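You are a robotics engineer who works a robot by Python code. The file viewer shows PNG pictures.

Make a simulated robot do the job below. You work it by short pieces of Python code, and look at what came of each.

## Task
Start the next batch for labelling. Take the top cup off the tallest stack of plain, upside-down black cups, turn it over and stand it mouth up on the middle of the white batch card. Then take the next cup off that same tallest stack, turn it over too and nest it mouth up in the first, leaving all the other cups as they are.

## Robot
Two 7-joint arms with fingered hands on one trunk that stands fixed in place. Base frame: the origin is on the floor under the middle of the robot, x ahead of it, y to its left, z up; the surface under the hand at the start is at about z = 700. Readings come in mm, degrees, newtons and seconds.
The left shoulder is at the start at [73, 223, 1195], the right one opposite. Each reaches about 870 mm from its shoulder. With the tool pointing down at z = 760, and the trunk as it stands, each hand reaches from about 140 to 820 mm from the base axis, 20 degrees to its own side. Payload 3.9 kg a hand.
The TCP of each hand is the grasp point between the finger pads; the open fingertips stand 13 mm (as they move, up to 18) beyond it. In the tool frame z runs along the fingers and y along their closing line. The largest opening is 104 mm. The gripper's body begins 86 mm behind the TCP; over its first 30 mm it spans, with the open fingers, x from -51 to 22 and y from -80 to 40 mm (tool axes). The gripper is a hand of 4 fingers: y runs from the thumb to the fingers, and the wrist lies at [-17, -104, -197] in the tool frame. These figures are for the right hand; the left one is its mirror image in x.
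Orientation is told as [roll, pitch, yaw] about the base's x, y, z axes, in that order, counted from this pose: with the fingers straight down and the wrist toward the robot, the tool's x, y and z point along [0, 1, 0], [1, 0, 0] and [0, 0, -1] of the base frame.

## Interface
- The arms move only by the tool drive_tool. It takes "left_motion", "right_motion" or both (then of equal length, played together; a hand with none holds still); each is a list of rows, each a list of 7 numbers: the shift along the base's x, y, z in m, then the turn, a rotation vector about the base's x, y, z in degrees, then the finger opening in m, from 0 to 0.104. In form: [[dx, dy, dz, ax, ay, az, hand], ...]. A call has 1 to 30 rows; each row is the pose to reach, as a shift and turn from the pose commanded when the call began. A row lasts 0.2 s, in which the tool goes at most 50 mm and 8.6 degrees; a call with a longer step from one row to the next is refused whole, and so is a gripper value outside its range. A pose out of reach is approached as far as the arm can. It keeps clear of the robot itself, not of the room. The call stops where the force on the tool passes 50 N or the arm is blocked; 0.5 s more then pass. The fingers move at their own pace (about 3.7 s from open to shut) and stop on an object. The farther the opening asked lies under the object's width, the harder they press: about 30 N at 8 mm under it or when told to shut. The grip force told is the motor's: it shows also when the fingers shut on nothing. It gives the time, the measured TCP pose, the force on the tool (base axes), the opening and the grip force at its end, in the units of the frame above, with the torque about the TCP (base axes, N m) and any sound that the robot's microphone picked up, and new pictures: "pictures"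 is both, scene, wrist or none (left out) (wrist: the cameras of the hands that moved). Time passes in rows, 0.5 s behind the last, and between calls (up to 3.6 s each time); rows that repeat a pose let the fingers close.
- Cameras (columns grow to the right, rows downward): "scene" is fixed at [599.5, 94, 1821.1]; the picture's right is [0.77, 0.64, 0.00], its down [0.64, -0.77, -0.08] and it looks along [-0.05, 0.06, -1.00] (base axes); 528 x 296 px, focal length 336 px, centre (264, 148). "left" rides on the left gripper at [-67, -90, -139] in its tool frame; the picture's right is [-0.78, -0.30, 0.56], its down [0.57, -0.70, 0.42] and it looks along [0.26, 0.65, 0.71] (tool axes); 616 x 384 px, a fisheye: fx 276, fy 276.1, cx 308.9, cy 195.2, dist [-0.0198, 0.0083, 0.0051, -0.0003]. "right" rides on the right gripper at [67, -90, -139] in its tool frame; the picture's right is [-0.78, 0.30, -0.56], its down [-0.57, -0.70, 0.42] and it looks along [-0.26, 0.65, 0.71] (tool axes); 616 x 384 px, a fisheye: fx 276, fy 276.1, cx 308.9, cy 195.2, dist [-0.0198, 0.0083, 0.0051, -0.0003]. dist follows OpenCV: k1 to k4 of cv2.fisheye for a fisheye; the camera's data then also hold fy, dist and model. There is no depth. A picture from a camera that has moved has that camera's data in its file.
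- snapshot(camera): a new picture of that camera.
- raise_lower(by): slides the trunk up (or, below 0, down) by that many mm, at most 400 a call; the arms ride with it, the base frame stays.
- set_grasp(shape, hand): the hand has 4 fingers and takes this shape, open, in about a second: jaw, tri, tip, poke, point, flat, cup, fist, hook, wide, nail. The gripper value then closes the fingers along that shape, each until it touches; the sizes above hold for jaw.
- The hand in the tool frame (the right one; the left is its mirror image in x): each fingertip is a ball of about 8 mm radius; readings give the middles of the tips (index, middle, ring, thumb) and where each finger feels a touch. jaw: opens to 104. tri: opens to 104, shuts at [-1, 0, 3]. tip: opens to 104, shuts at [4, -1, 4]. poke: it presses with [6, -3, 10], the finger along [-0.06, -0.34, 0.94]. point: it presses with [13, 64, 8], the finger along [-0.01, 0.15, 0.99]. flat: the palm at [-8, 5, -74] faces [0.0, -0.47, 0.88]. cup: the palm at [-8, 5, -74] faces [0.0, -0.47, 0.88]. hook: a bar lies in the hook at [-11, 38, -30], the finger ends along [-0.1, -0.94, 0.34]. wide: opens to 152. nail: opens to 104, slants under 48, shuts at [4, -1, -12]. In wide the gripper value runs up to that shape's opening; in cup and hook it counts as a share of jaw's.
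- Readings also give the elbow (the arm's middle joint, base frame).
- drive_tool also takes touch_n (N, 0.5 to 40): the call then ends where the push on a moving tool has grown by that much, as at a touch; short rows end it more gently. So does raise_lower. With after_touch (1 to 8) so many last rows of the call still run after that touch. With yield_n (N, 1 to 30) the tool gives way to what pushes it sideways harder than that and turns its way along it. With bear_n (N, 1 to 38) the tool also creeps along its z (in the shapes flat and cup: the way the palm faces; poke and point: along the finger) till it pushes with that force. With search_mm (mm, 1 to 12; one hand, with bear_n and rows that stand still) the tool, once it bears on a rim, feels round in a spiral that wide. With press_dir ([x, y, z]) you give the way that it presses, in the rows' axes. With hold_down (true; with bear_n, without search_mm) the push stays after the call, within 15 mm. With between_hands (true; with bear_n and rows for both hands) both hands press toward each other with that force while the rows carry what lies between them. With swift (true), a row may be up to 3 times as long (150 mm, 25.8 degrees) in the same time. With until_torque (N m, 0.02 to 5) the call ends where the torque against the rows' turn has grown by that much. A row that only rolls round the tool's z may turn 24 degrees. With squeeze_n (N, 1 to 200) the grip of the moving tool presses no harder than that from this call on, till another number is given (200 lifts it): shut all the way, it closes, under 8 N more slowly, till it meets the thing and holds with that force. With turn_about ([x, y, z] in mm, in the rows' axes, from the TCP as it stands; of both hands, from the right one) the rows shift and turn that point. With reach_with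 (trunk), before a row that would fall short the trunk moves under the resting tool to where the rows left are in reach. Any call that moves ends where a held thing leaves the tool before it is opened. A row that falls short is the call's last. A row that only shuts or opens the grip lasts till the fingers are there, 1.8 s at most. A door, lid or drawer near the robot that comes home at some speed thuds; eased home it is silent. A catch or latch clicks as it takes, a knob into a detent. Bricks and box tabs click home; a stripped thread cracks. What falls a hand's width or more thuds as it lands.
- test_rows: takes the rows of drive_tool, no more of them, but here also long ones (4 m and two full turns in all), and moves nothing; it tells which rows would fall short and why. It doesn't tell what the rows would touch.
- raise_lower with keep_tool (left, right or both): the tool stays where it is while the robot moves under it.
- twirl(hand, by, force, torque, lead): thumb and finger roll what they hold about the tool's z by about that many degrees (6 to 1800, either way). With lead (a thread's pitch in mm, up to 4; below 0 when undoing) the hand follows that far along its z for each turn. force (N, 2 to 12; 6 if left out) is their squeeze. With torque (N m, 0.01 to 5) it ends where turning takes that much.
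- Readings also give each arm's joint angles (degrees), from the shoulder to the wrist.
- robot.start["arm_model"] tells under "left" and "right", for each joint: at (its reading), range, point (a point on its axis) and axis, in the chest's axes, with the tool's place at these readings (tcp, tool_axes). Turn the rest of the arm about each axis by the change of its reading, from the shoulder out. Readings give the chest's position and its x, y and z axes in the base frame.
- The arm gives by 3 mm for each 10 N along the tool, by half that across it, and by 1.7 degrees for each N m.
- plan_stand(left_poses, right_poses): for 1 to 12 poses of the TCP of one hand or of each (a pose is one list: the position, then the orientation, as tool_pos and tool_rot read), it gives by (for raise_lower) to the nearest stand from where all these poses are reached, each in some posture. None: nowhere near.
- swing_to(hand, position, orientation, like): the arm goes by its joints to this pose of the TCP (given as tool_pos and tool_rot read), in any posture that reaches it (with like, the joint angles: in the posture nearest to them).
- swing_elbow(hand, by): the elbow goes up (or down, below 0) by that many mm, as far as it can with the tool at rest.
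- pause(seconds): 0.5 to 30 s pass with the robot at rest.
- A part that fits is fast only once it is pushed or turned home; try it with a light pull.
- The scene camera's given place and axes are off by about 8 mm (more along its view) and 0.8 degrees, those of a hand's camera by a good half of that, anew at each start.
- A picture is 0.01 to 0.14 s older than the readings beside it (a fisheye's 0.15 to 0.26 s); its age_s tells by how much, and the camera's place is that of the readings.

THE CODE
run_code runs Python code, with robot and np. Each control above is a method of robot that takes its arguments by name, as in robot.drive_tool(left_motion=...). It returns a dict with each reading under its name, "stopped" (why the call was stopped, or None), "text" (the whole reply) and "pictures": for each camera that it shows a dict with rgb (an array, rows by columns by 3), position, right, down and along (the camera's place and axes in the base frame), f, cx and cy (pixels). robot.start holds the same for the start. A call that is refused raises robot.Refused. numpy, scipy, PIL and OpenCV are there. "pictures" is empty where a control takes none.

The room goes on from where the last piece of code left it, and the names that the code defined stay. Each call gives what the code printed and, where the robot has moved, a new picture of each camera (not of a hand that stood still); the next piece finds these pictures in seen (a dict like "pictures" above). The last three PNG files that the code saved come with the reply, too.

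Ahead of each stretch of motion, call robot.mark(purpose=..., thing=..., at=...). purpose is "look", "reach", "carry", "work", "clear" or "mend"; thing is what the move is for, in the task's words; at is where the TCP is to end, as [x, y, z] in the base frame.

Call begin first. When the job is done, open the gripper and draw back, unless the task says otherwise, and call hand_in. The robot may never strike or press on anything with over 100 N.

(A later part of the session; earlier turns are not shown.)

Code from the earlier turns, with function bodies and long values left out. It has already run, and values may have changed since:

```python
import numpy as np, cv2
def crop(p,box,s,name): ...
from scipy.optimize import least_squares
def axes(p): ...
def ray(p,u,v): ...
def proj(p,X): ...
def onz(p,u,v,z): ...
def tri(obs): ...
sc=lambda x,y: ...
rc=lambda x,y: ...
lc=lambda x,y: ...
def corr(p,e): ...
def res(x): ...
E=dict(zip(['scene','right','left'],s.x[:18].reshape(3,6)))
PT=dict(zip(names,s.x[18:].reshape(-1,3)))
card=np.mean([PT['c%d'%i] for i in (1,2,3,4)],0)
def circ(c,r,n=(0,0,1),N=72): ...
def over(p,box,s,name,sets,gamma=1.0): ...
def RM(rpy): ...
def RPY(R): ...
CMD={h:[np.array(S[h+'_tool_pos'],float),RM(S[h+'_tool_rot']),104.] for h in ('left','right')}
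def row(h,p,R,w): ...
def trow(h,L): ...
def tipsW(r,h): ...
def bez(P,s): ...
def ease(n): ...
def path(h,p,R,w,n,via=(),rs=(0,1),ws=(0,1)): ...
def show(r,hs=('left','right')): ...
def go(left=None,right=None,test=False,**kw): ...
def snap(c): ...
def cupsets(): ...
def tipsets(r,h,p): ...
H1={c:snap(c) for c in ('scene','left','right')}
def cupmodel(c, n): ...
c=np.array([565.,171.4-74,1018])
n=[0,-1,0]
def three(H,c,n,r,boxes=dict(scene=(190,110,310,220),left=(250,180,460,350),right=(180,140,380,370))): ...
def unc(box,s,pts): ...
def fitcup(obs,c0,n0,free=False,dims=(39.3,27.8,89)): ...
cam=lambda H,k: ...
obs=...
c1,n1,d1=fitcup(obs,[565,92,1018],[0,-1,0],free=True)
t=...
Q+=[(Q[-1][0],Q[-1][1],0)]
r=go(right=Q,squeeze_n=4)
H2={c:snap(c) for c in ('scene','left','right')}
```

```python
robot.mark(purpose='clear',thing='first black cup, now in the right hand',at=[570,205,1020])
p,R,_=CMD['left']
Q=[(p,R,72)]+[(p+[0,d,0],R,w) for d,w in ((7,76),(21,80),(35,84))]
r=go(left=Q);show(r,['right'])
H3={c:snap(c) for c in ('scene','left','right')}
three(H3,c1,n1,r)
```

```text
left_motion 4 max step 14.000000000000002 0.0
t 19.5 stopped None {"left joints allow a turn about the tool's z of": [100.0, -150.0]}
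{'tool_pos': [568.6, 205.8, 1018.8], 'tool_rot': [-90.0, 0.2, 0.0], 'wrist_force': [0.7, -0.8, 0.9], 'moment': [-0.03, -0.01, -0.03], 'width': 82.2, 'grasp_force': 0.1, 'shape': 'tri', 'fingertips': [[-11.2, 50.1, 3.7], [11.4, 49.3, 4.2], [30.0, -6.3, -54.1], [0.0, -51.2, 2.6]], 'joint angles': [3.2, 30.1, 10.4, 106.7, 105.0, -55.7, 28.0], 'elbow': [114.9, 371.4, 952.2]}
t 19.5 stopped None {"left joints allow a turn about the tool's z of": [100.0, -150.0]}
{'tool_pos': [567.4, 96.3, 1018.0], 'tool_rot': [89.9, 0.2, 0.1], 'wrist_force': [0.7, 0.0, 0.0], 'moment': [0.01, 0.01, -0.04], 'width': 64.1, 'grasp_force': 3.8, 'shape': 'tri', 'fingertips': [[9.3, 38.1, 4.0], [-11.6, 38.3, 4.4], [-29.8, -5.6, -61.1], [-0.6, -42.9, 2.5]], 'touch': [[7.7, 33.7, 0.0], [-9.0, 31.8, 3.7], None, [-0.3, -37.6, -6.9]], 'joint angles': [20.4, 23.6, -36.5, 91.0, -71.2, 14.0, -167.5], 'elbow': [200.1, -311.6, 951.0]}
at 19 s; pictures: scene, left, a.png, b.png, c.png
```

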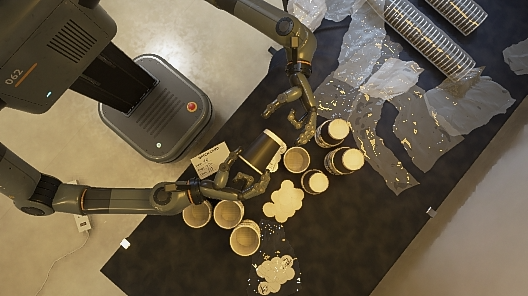

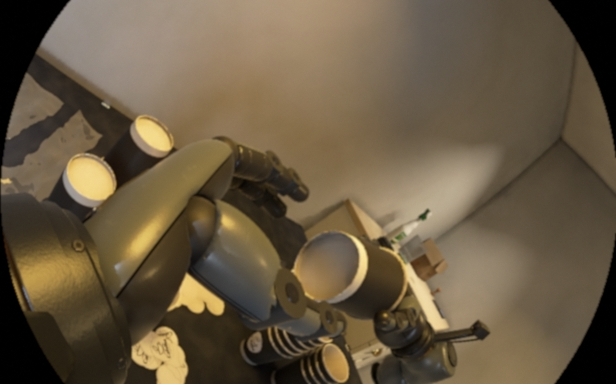

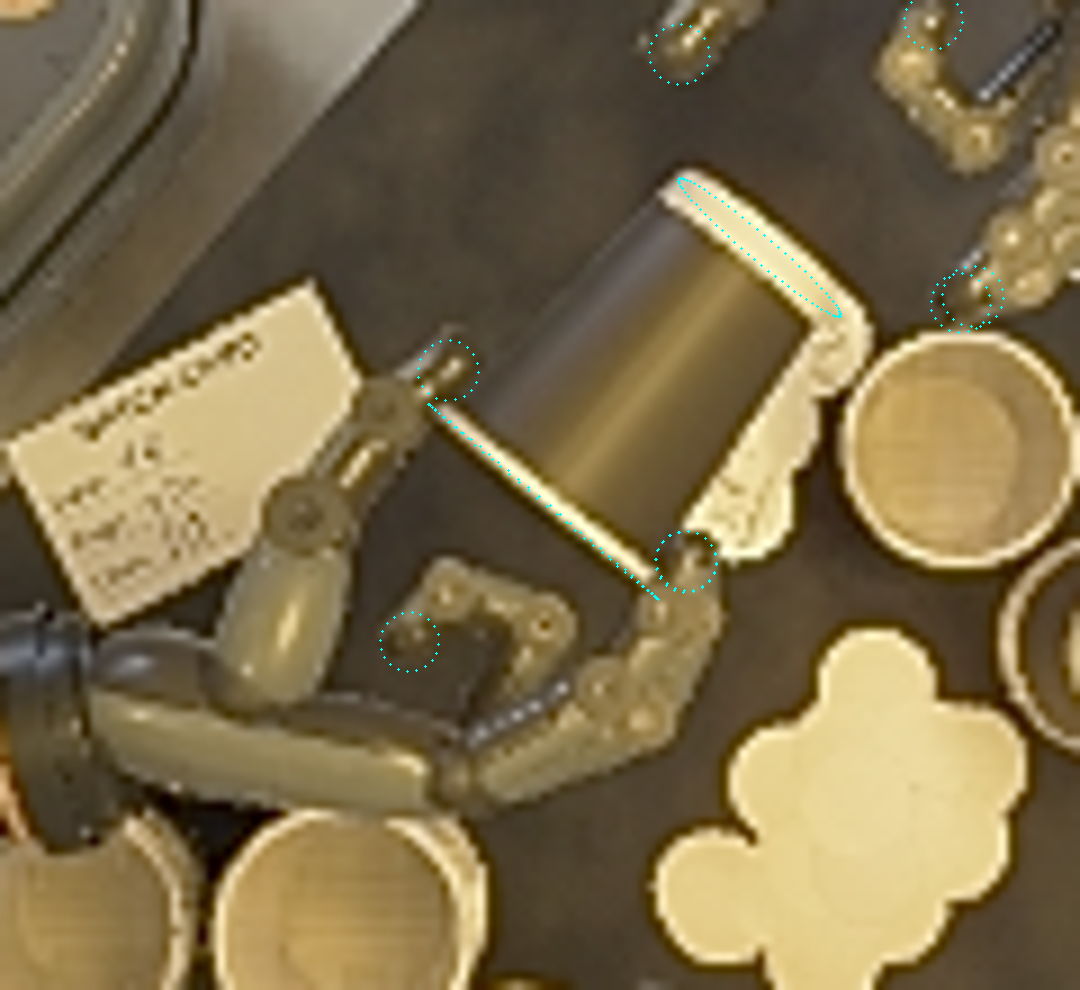

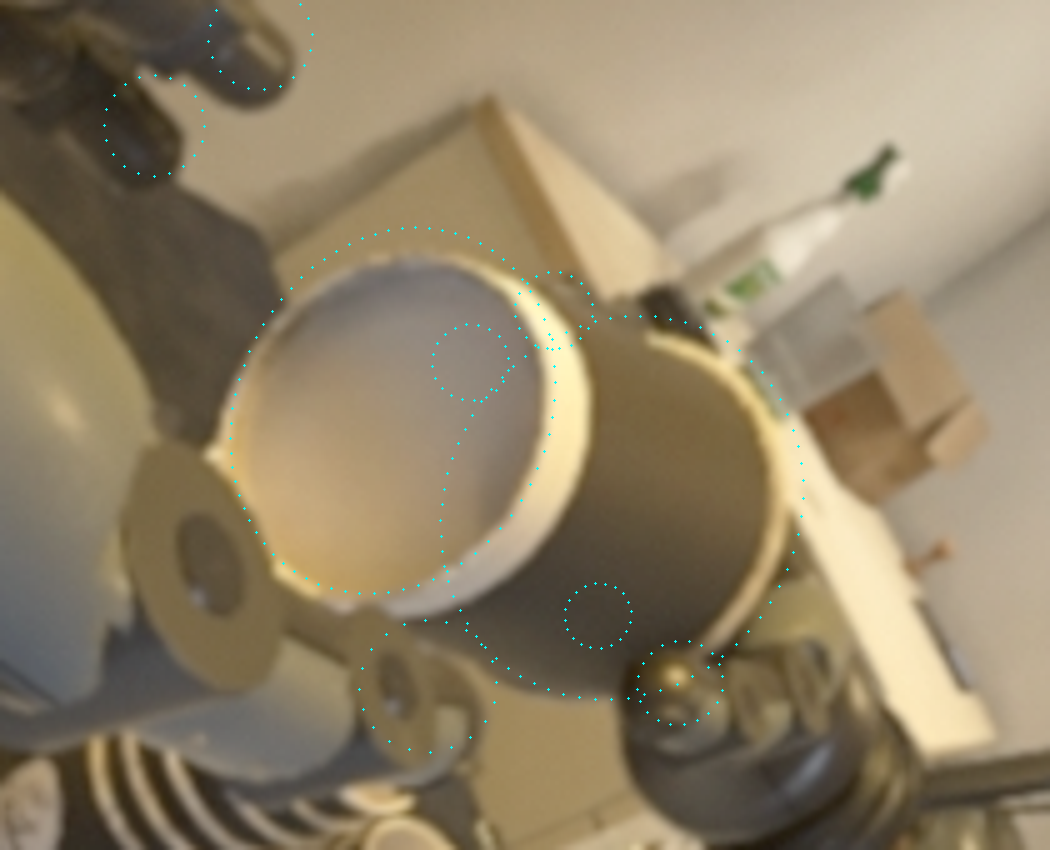

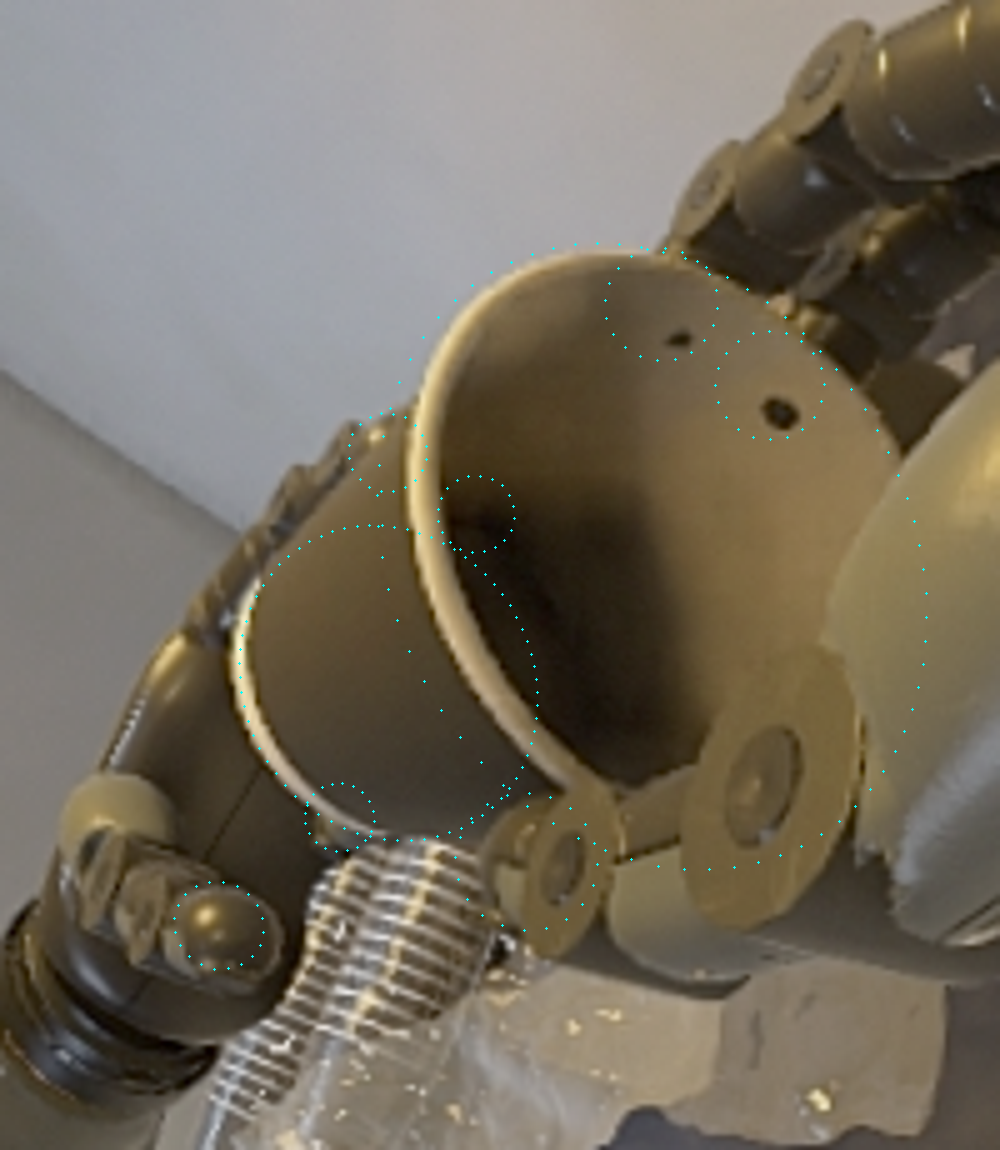

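```python
robot.mark(purpose='carry',thing='first black cup, mouth up onto the middle of the white batch card',at=[449,18,781])
Q=path('right',[448.6,18.5,797],[0,0,10],0,22,via=[[500,50,990],[448.6,18.5,900]],rs=(0,.85))
t=go(right=Q,test=True)
if 'every row is in reach' in t['text']:
    r=go(right=Q,squeeze_n=3.4)
    H4={c:snap(c) for c in ('scene','left','right')}
    Rr_=RM(r['right_tool_rot']);cc=np.array(r['right_tool_pos'])+Rr_@[0,-2,-7]
    cardset=np.vstack([np.linspace(PT['c%d'%i],PT['c%d'%(i%4+1)],20) for i in (1,2,3,4)])
    over(cam(H4,'right'),(170,150,430,384),4,'a.png',cupmodel(cc,-Rr_[:,2])+[cardset,circ(card,28)],.7)
    over(cam(H4,'scene'),(150,100,290,240),7,'b.png',cupmodel(cc,-Rr_[:,2])+[cardset],.7)
```

```text
right_motion 22 max step 18.047033097778993 6.8700042838196556
every row is in reach
right fingertips at the last pose, as now bent (base frame): [[484.0, 34.0, 794.0], [488.0, 13.0, 794.0], [448.0, -13.0, 859.0], [407.0, 11.0, 795.0]]
right_motion 22 max step 18.047033097778993 6.8700042838196556
t 24.2 stopped None {"right joints allow a turn about the tool's z of": [330.0, -50.0]}
{'tool_pos': [448.2, 17.7, 797.0], 'tool_rot': [0.1, 0.1, 10.1], 'wrist_force': [-0.3, 0.3, 0.4], 'moment': [0.0, 0.0, -0.02], 'width': 66.2, 'grasp_force': 3.5, 'shape': 'tri', 'fingertips': [[9.9, 39.2, 4.0], [-11.6, 38.3, 4.4], [-29.8, -5.6, -61.1], [-0.6, -42.9, 2.5]], 'touch': [[8.3, 34.5, -1.2], [-9.1, 32.7, 4.6], None, [0.2, -37.5, -7.2]], 'joint angles': [45.3, 38.8, -66.4, 111.6, -158.4, 75.6, -109.4], 'elbow': [289.6, -353.1, 1047.2]}
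at 24 s; pictures: scene, right, a.png, b.png
```

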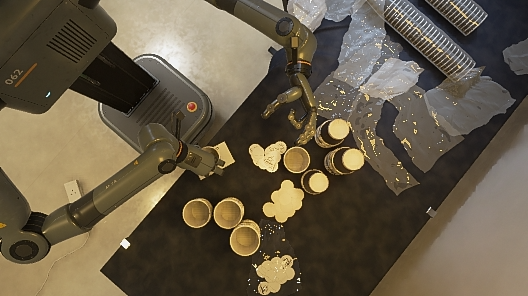

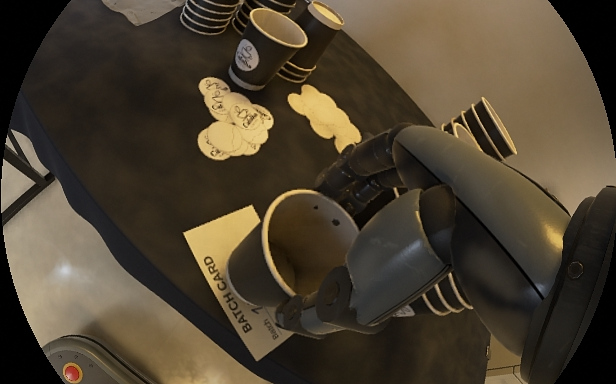

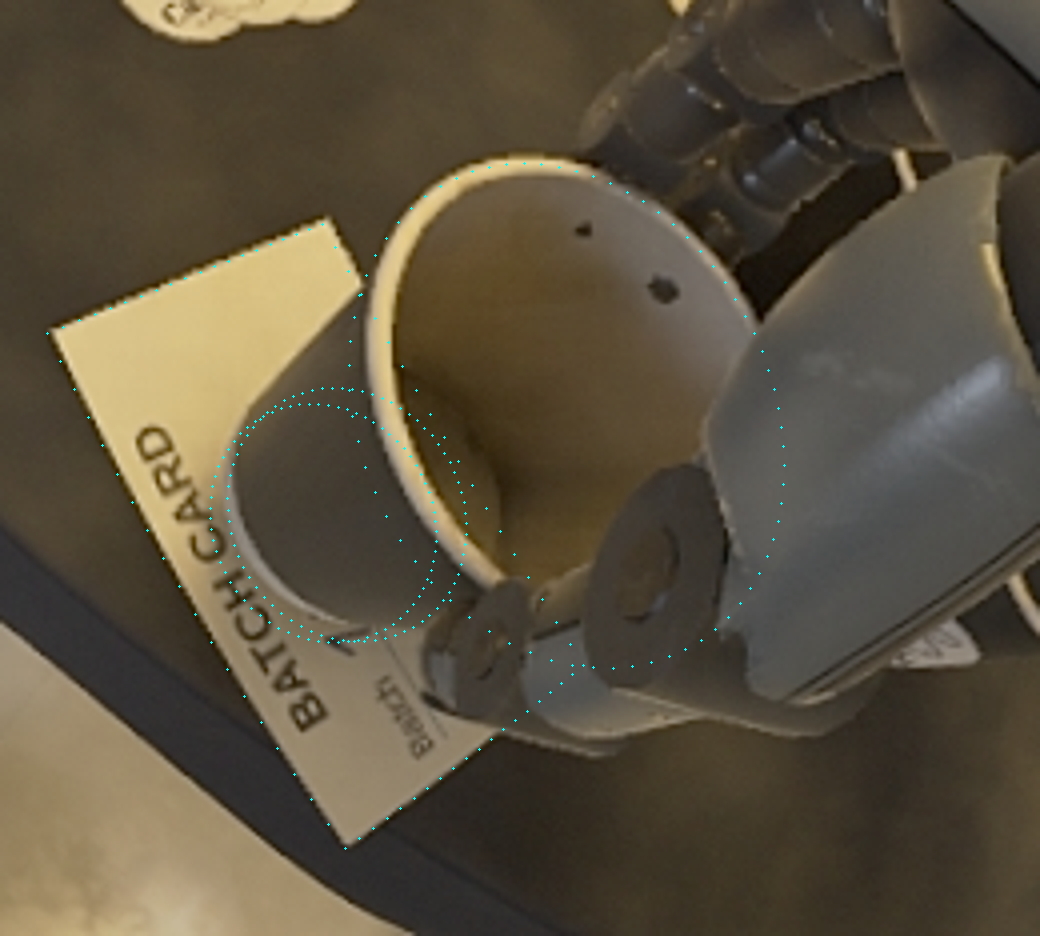

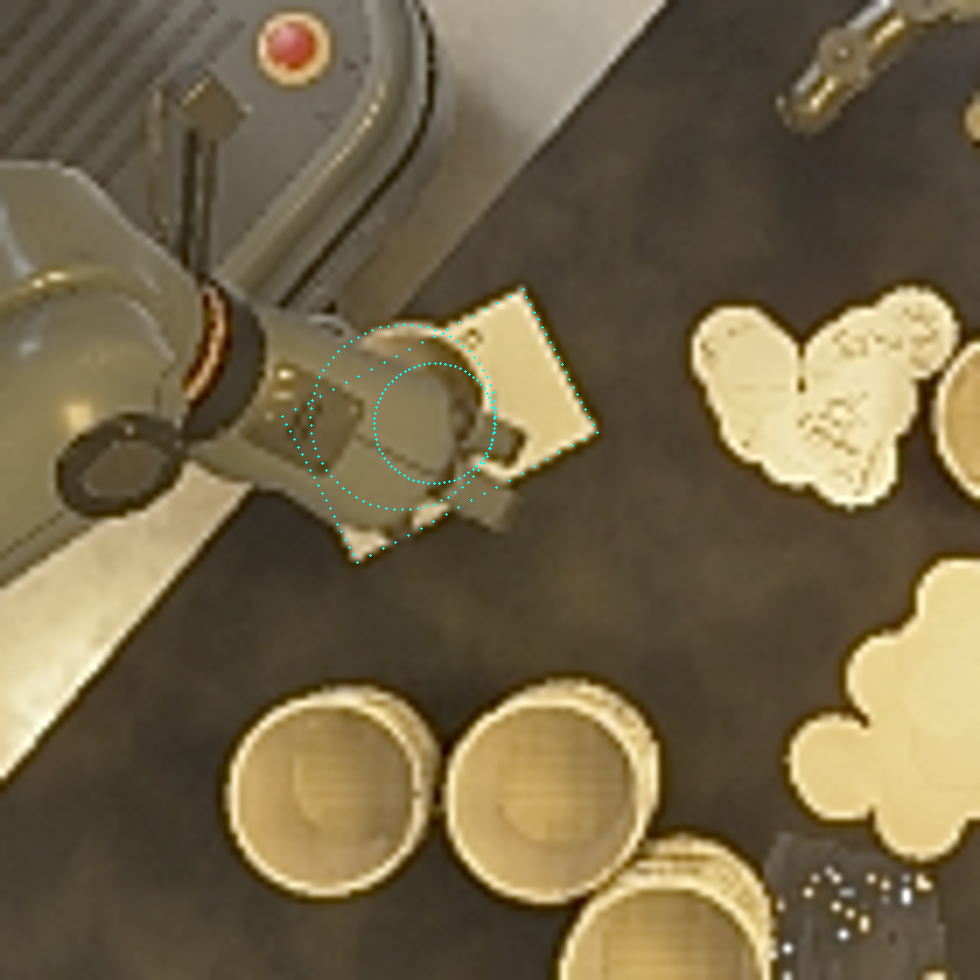

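```python
p,R,_=CMD['right']
Q=[(np.array([448.0,18.3,z]),R,0) for z in (793,789,786,784,782.5,781,779.5,778)]
r=go(right=Q,touch_n=1.5)
H5={c:snap(c) for c in ('scene','right')}
over(cam(H5,'right'),(170,150,430,384),4,'a.png',cupmodel(card+[0,0,89],[0,0,1])+[cardset],.7)
```

```text
right_motion 8 max step 4.04969134626332 0.0
t 25.9 stopped stopped in row 6 (right hand): the force on the tool changed by as much as was asked; the commanded pose now lies on the row's line, as far along as the tool got {"right joints allow a turn about the tool's z of": [330.0, -50.0], 'stopped in row 6 (right hand)': "the force on the tool changed by as much as was asked; the commanded pose now lies on the row's line, as far along as the tool got"}
{'tool_pos': [446.4, 18.2, 784.7], 'tool_rot': [0.1, 0.1, 10.1], 'wrist_force': [0.6, 0.3, 0.0], 'moment': [-0.01, -0.05, 0.02], 'width': 66.1, 'grasp_force': 3.8, 'shape': 'tri', 'fingertips': [[9.9, 39.2, 4.0], [-11.6, 38.3, 4.4], [-29.8, -5.6, -61.1], [-0.6, -42.9, 2.5]], 'touch': [[7.7, 33.9, -1.1], [-9.0, 31.4, 3.5], None, [0.4, -37.1, -8.2]], 'joint angles': [44.6, 38.3, -67.5, 110.5, -159.7, 74.4, -108.8], 'elbow': [289.2, -353.2, 1042.2]}
at 26 s; pictures: scene, right, a.png
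```

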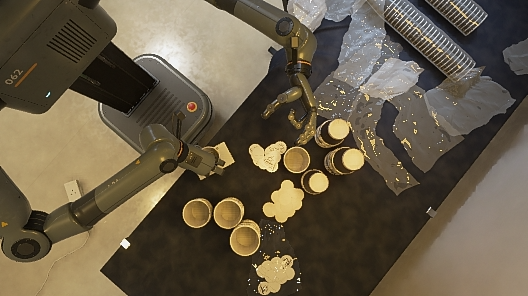

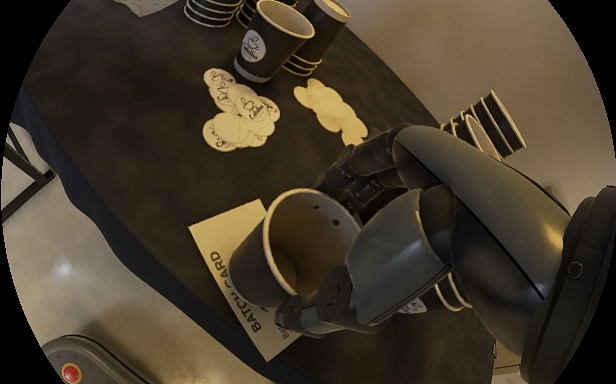

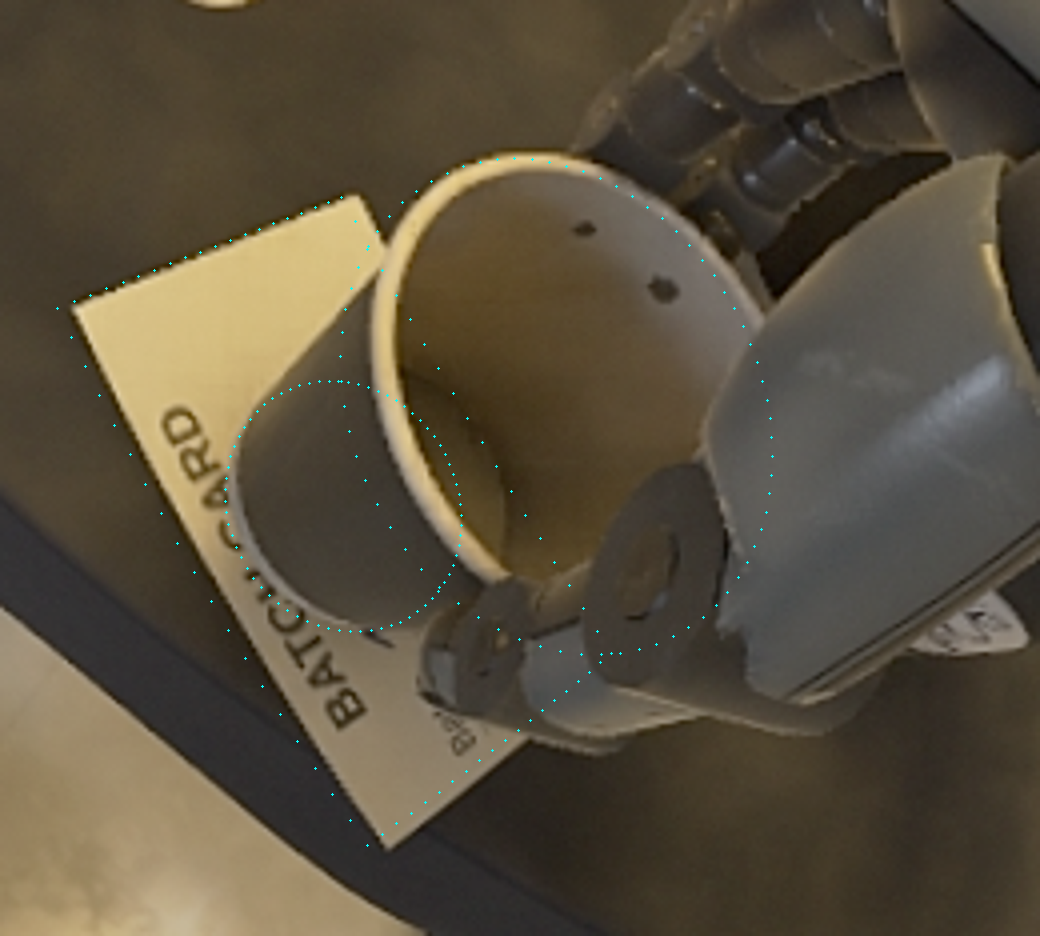

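```python
CMD['right']=[np.array([448.0,18.3,782.3]),RM([0,0,10]),0]
robot.mark(purpose='clear',thing='first black cup, standing on the batch card',at=[448,18,830])
p,R,_=CMD['right']
Q=[(p,R,94)]+[(p+[0,0,d],R,w) for d,w in ((7,98),(20,101),(36,104),(48,104))]
r=go(right=Q)
H6={c:snap(c) for c in ('scene','right')}
over(cam(H6,'right'),(120,150,380,384),4,'a.png',cupmodel(card+[0,0,89],[0,0,1])+[cardset],.7)
robot.mark(purpose='reach',thing='next cup of the same tallest stack',at=[767,278,907])
r=go(left=path('left',[767,278.3,956],[0,0,0],82,17,via=[[620,265,1030],[760,278,1030]],rs=(0,.95)))
H7={c:snap(c) for c in ('scene','left','right')}
A2=PT['A']-[0,0,16.3]
over(cam(H7,'left'),(240,150,550,384),4,'b.png',cupmodel(A2-[0,0,89],[0,0,-1])+cupsets()[2:]+tipsets(r,'left',H7['left']),.7)
```

```text
right_motion 5 max step 15.999999999999996 0.0
t 28.1 stopped None {"right joints allow a turn about the tool's z of": [330.0, -50.0]}
{'tool_pos': [446.3, 18.8, 832.1], 'tool_rot': [0.2, 0.0, 10.1], 'wrist_force': [-0.3, 0.3, 1.2], 'moment': [-0.03, -0.05, -0.02], 'width': 102.5, 'grasp_force': 0.0, 'shape': 'tri', 'fingertips': [[12.0, 56.2, 2.7], [-11.4, 59.8, 3.7], [-29.9, -6.7, -53.6], [0.3, -60.0, 1.3]], 'joint angles': [48.1, 40.5, -64.5, 115.2, -154.3, 79.0, -109.6], 'elbow': [300.2, -360.4, 1062.2]}
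left_motion 17 max step 22.430508144048435 7.930814378834
t 31.9 stopped None {"left joints allow a turn about the tool's z of": [50.0, -70.0]}
{'tool_pos': [765.4, 278.3, 955.6], 'tool_rot': [0.1, 0.0, 0.2], 'wrist_force': [0.8, 0.2, -0.3], 'moment': [-0.01, 0.03, -0.05], 'width': 80.9, 'grasp_force': 0.0, 'shape': 'tri', 'fingertips': [[-11.5, 48.8, 4.7], [11.4, 49.3, 4.2], [30.0, -6.3, -54.1], [-0.5, -49.6, 3.1]], 'joint angles': [53.9, 41.9, -37.5, 68.5, 44.9, -64.8, 27.9], 'elbow': [318.2, 361.7, 1102.4]}
at 32 s; pictures: scene, right, left, a.png, b.png
```

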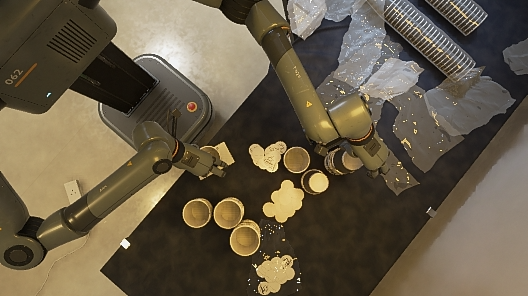

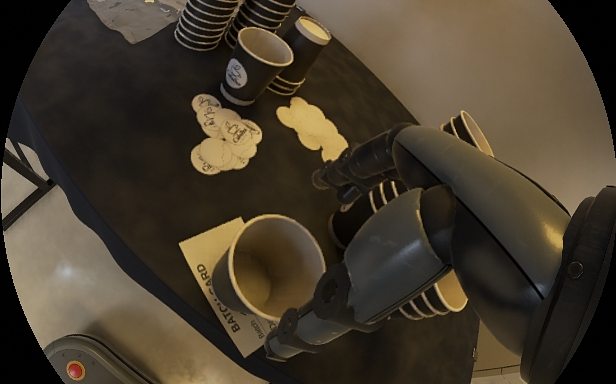

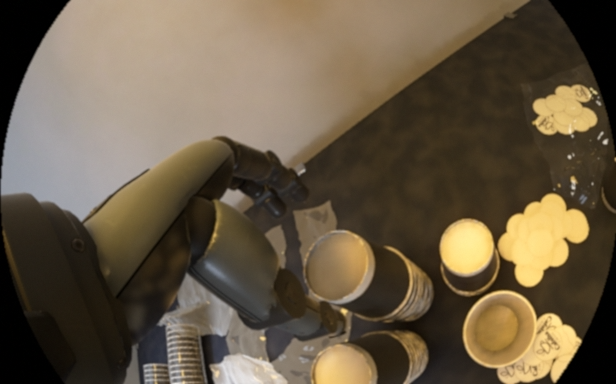

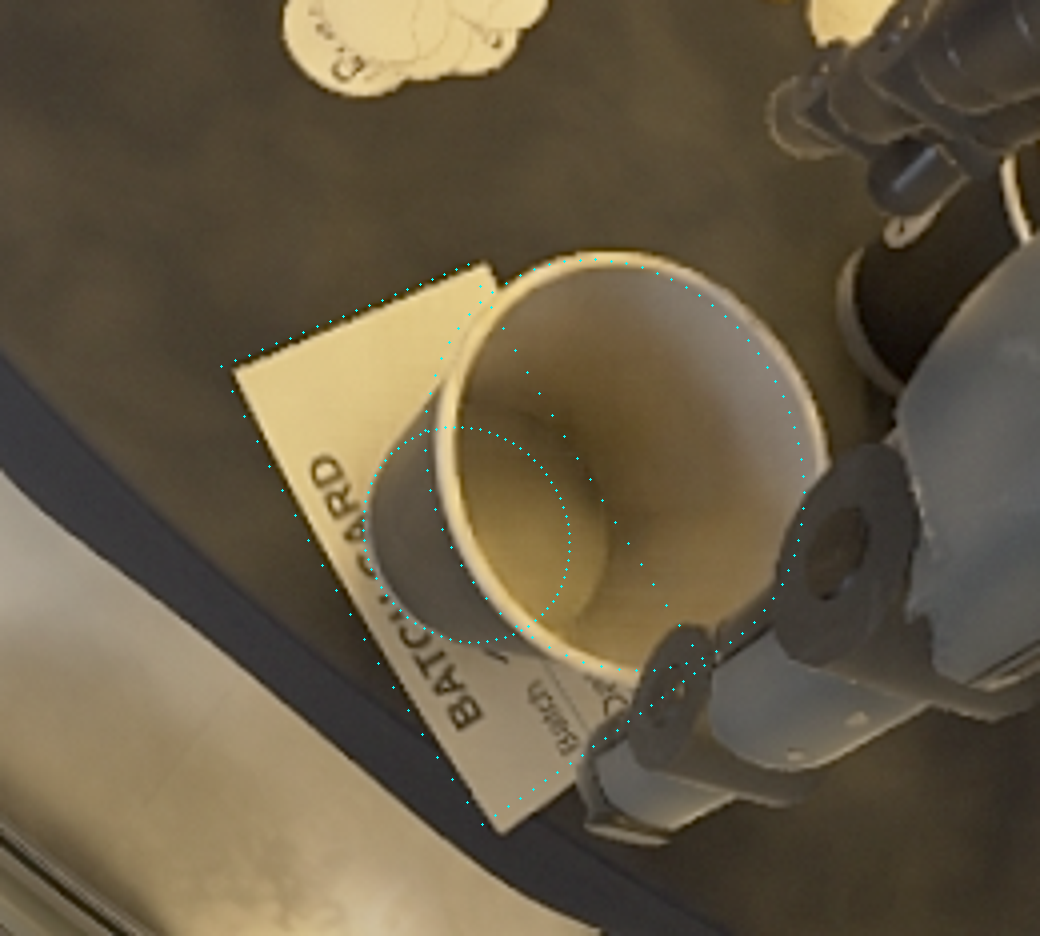

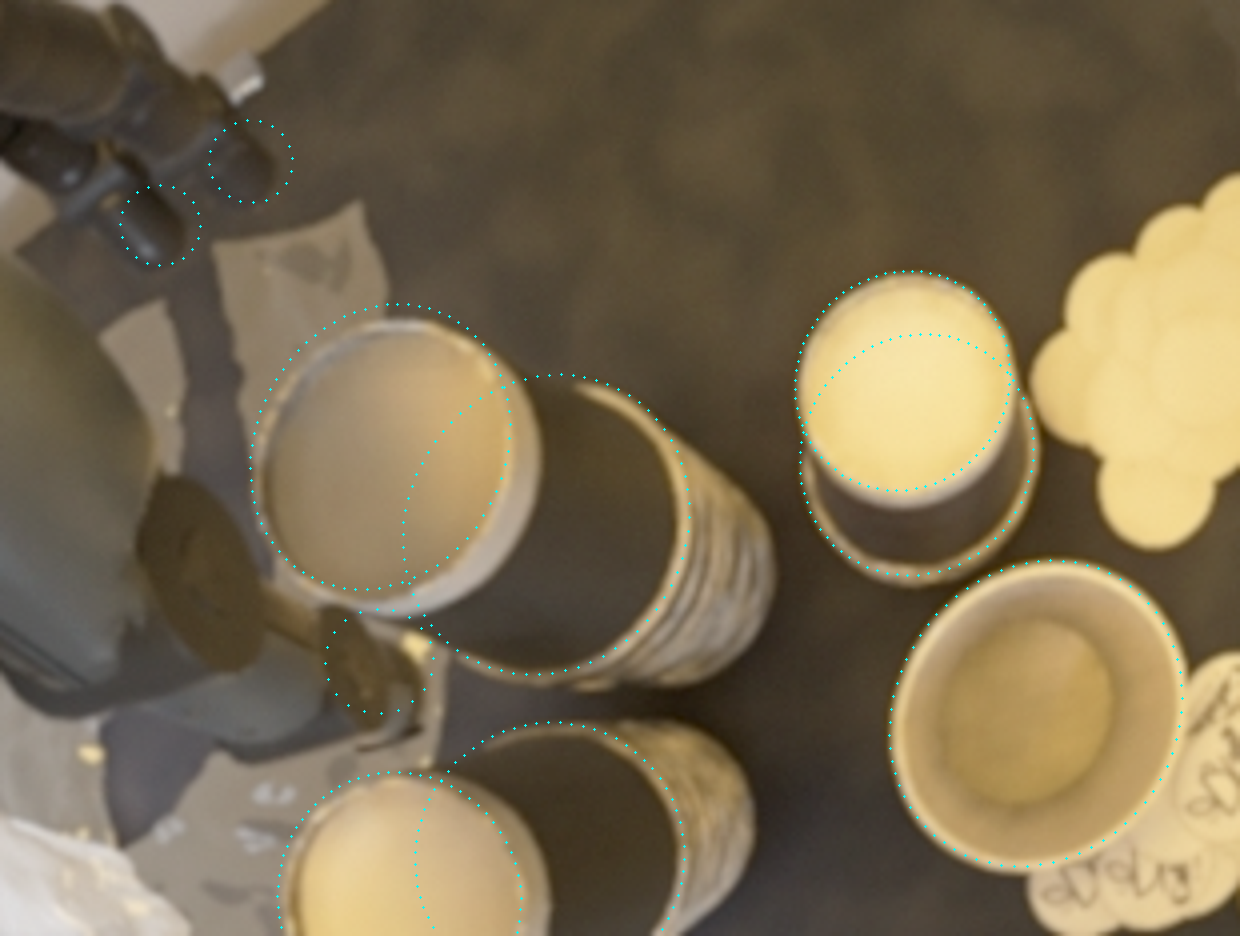

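```python
Q=path('left',[767.3,278.0,907],[0,0,0],70,5);Q+=[(Q[-1][0],Q[-1][1],0)]
r=go(left=Q,squeeze_n=4.5)
L8=snap('left');over(corr(L8,E['left']),(220,130,480,384),4,'a.png',cupmodel(A2-[0,0,89],[0,0,-1]),.7)
tc=r.get('left_touch')
if not r['stopped'] and tc and all(tc[i] is not None for i in (0,1,3)) and r['left_grasp_force']>3:
    robot.mark(purpose='carry',thing='second black cup, off the tallest stack and turned toward the other hand',at=[570,170,1020])
    r=go(left=path('left',[768,278.0,962],[0,0,0],0,7))
    L9=snap('left');over(corr(L9,E['left']),(220,130,480,384),4,'b.png',[circ(A2-[0,0,89+16.3],40)],.7)
```

```text
left_motion 6 max step 13.756879760834392 5.819060254119387e-19
t 34.6 stopped None {"left joints allow a turn about the tool's z of": [40.0, -70.0]}
{'tool_pos': [766.7, 278.3, 908.3], 'tool_rot': [0.0, -0.1, 0.1], 'wrist_force': [0.3, -0.5, 0.8], 'moment': [0.0, -0.01, 0.0], 'width': 53.3, 'grasp_force': 4.6, 'shape': 'tri', 'fingertips': [[-9.8, 33.3, 3.8], [11.7, 33.7, 4.0], [30.2, -7.1, -58.1], [-0.4, -37.3, 3.2]], 'touch': [[-7.0, 28.0, 5.2], [8.2, 27.5, 5.5], None, [-0.3, -29.5, 3.2]], 'joint angles': [51.6, 39.3, -38.9, 64.6, 42.9, -59.5, 27.6], 'elbow': [315.2, 353.0, 1085.8]}
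left_motion 7 max step 11.111544721645327 7.573811506338461e-39
t 36.5 stopped None {"left joints allow a turn about the tool's z of": [50.0, -70.0]}
{'tool_pos': [767.3, 278.2, 961.0], 'tool_rot': [0.0, -0.1, 0.2], 'wrist_force': [0.6, 0.4, -0.1], 'moment': [0.02, 0.01, -0.03], 'width': 50.4, 'grasp_force': 4.7, 'shape': 'tri', 'fingertips': [[-9.6, 32.4, 3.0], [11.3, 31.4, 3.7], [30.0, -6.4, -62.3], [0.4, -35.8, 3.6]], 'touch': [[-6.4, 26.2, 4.2], [9.3, 25.8, 4.6], None, [0.2, -29.1, 2.7]], 'joint angles': [55.0, 42.4, -38.3, 68.2, 46.0, -64.9, 28.0], 'elbow': [322.2, 361.2, 1108.0]}
at 36 s; pictures: scene, left, a.png, b.png
```

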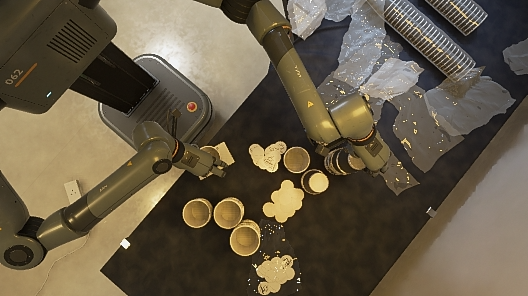

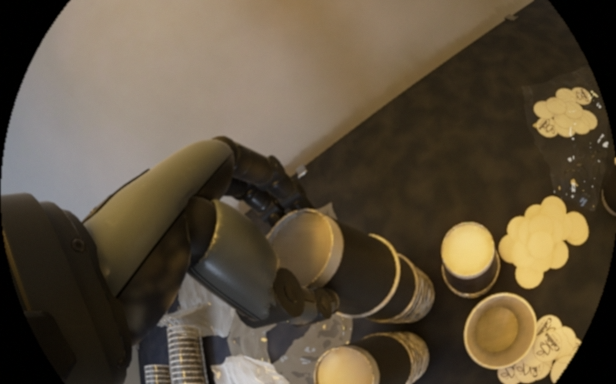

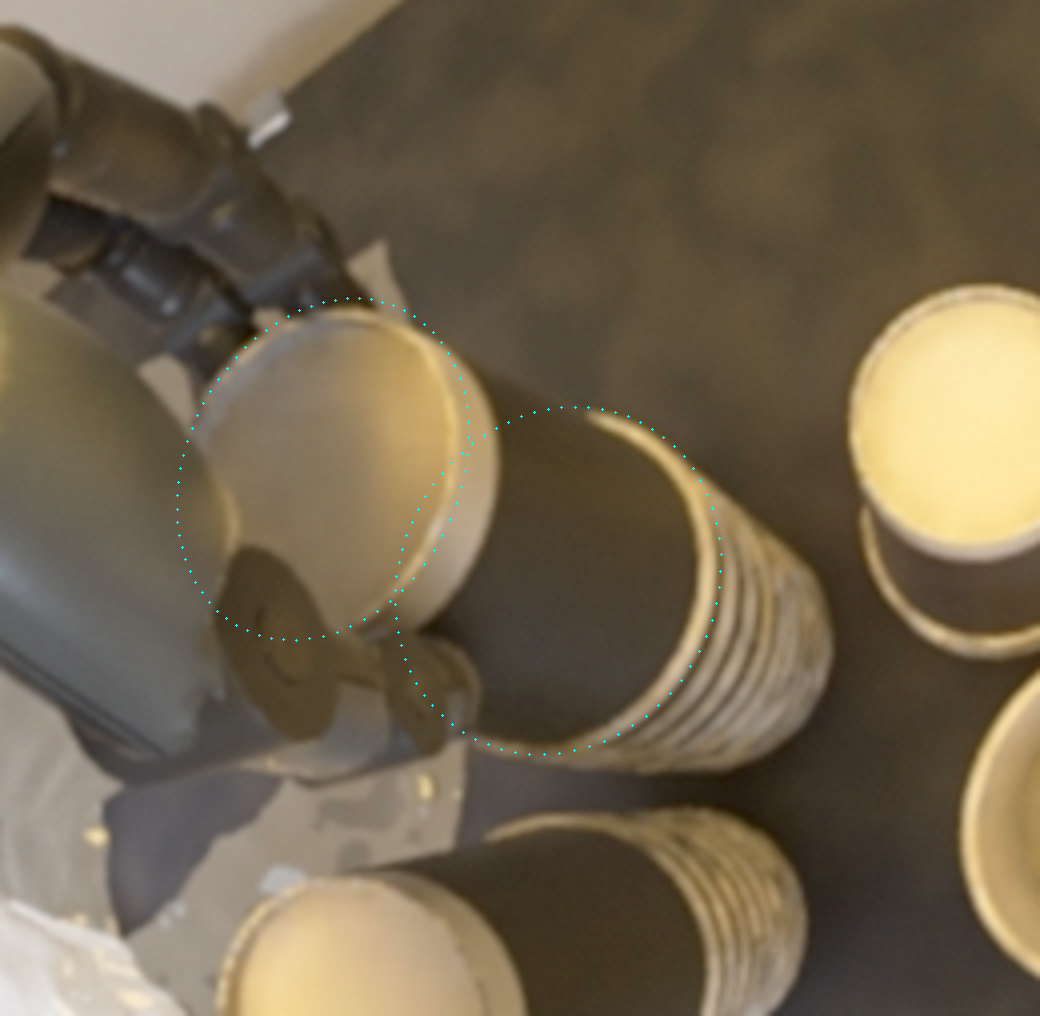

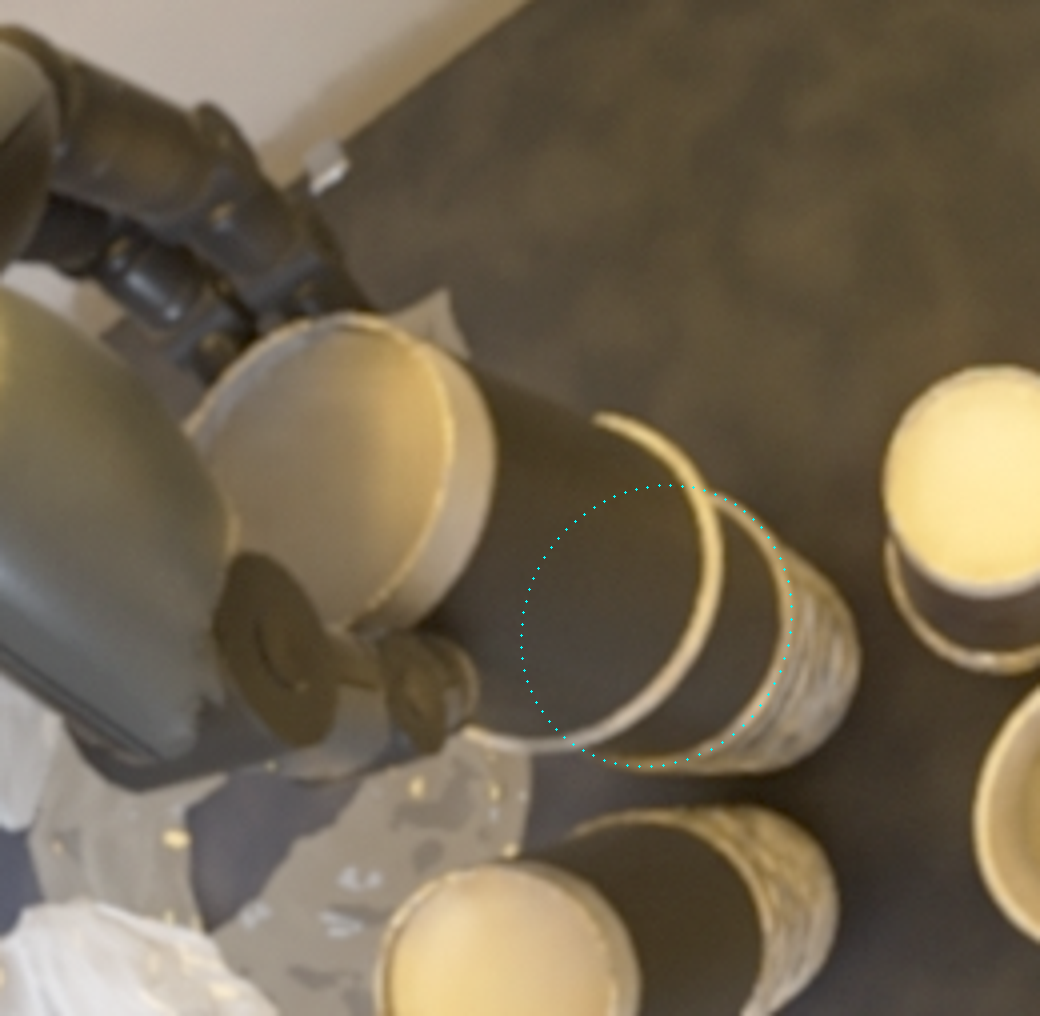

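```python
QL=path('left',[570,170,1020],[-90,0,0],0,19,via=[[768,278,1022],[768,278,1042],[680,230,1030]],rs=(.15,1))
QR=path('right',[568,55,1017],[90,0,0],104,19,via=[[448,18,930],[510,35,1015]],rs=(.08,1))
t=go(QL,QR,test=True)
if 'every row is in reach' in t['text']:
    robot.mark(purpose='carry',thing='second black cup, turned over by passing it from the left hand to the right',at=[570,170,1020])
    r=go(QL,QR,squeeze_n=4)
    H10={c:snap(c) for c in ('scene','left','right')}
    three(H10,c1,n1,r)
```

```text
left_motion 19 max step 24.378241992174154 7.9328795452531295
right_motion 19 max step 19.08983464613093 7.364734520752725
every row is in reach
left fingertips at the last pose, as now bent (base frame): [[600.0, 167.0, 1029.0], [600.0, 166.0, 1008.0], [562.0, 232.0, 990.0], [532.0, 167.0, 1020.0]]
right fingertips at the last pose, as now bent (base frame): [[625.0, 57.0, 1032.0], [628.0, 58.0, 1009.0], [561.0, 0.0, 990.0], [508.0, 55.0, 1020.0]]
left_motion 19 max step 24.378241992174154 7.9328795452531295
right_motion 19 max step 19.08983464613093 7.364734520752725
t 40.8 stopped None {"left joints allow a turn about the tool's z of": [110.0, -160.0], "right joints allow a turn about the tool's z of": [0.0, 0.0]}
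{'tool_pos': [568.8, 171.3, 1019.6], 'tool_rot': [-90.1, 0.1, 0.4], 'wrist_force': [0.1, -0.9, 1.2], 'moment': [-0.01, -0.01, -0.02], 'width': 50.4, 'grasp_force': 4.4, 'shape': 'tri', 'fingertips': [[-9.9, 31.7, 4.0], [11.3, 31.4, 3.7], [30.0, -6.4, -62.3], [1.6, -36.1, 3.5]], 'touch': [[-6.6, 25.6, 3.9], [9.2, 25.7, 3.5], None, [1.1, -29.7, 4.2]], 'joint angles': [2.9, 28.8, 6.2, 110.0, 100.8, -51.3, 30.6], 'elbow': [116.8, 363.1, 947.9]}
{'tool_pos': [569.4, 55.1, 1017.9], 'tool_rot': [89.8, 0.1, -0.1], 'wrist_force': [-1.0, 0.2, 0.3], 'moment': [0.0, 0.01, 0.01], 'width': 102.5, 'grasp_force': 0.1, 'shape': 'tri', 'fingertips': [[12.0, 56.2, 2.7], [-11.4, 59.8, 3.7], [-29.9, -6.7, -53.6], [0.3, -60.0, 1.3]], 'joint angles': [17.0, 26.6, -32.2, 93.4, -68.6, 18.0, -169.5], 'elbow': [181.6, -332.0, 949.9]}
at 41 s; pictures: scene, right, left, a.png, b.png, c.png
```

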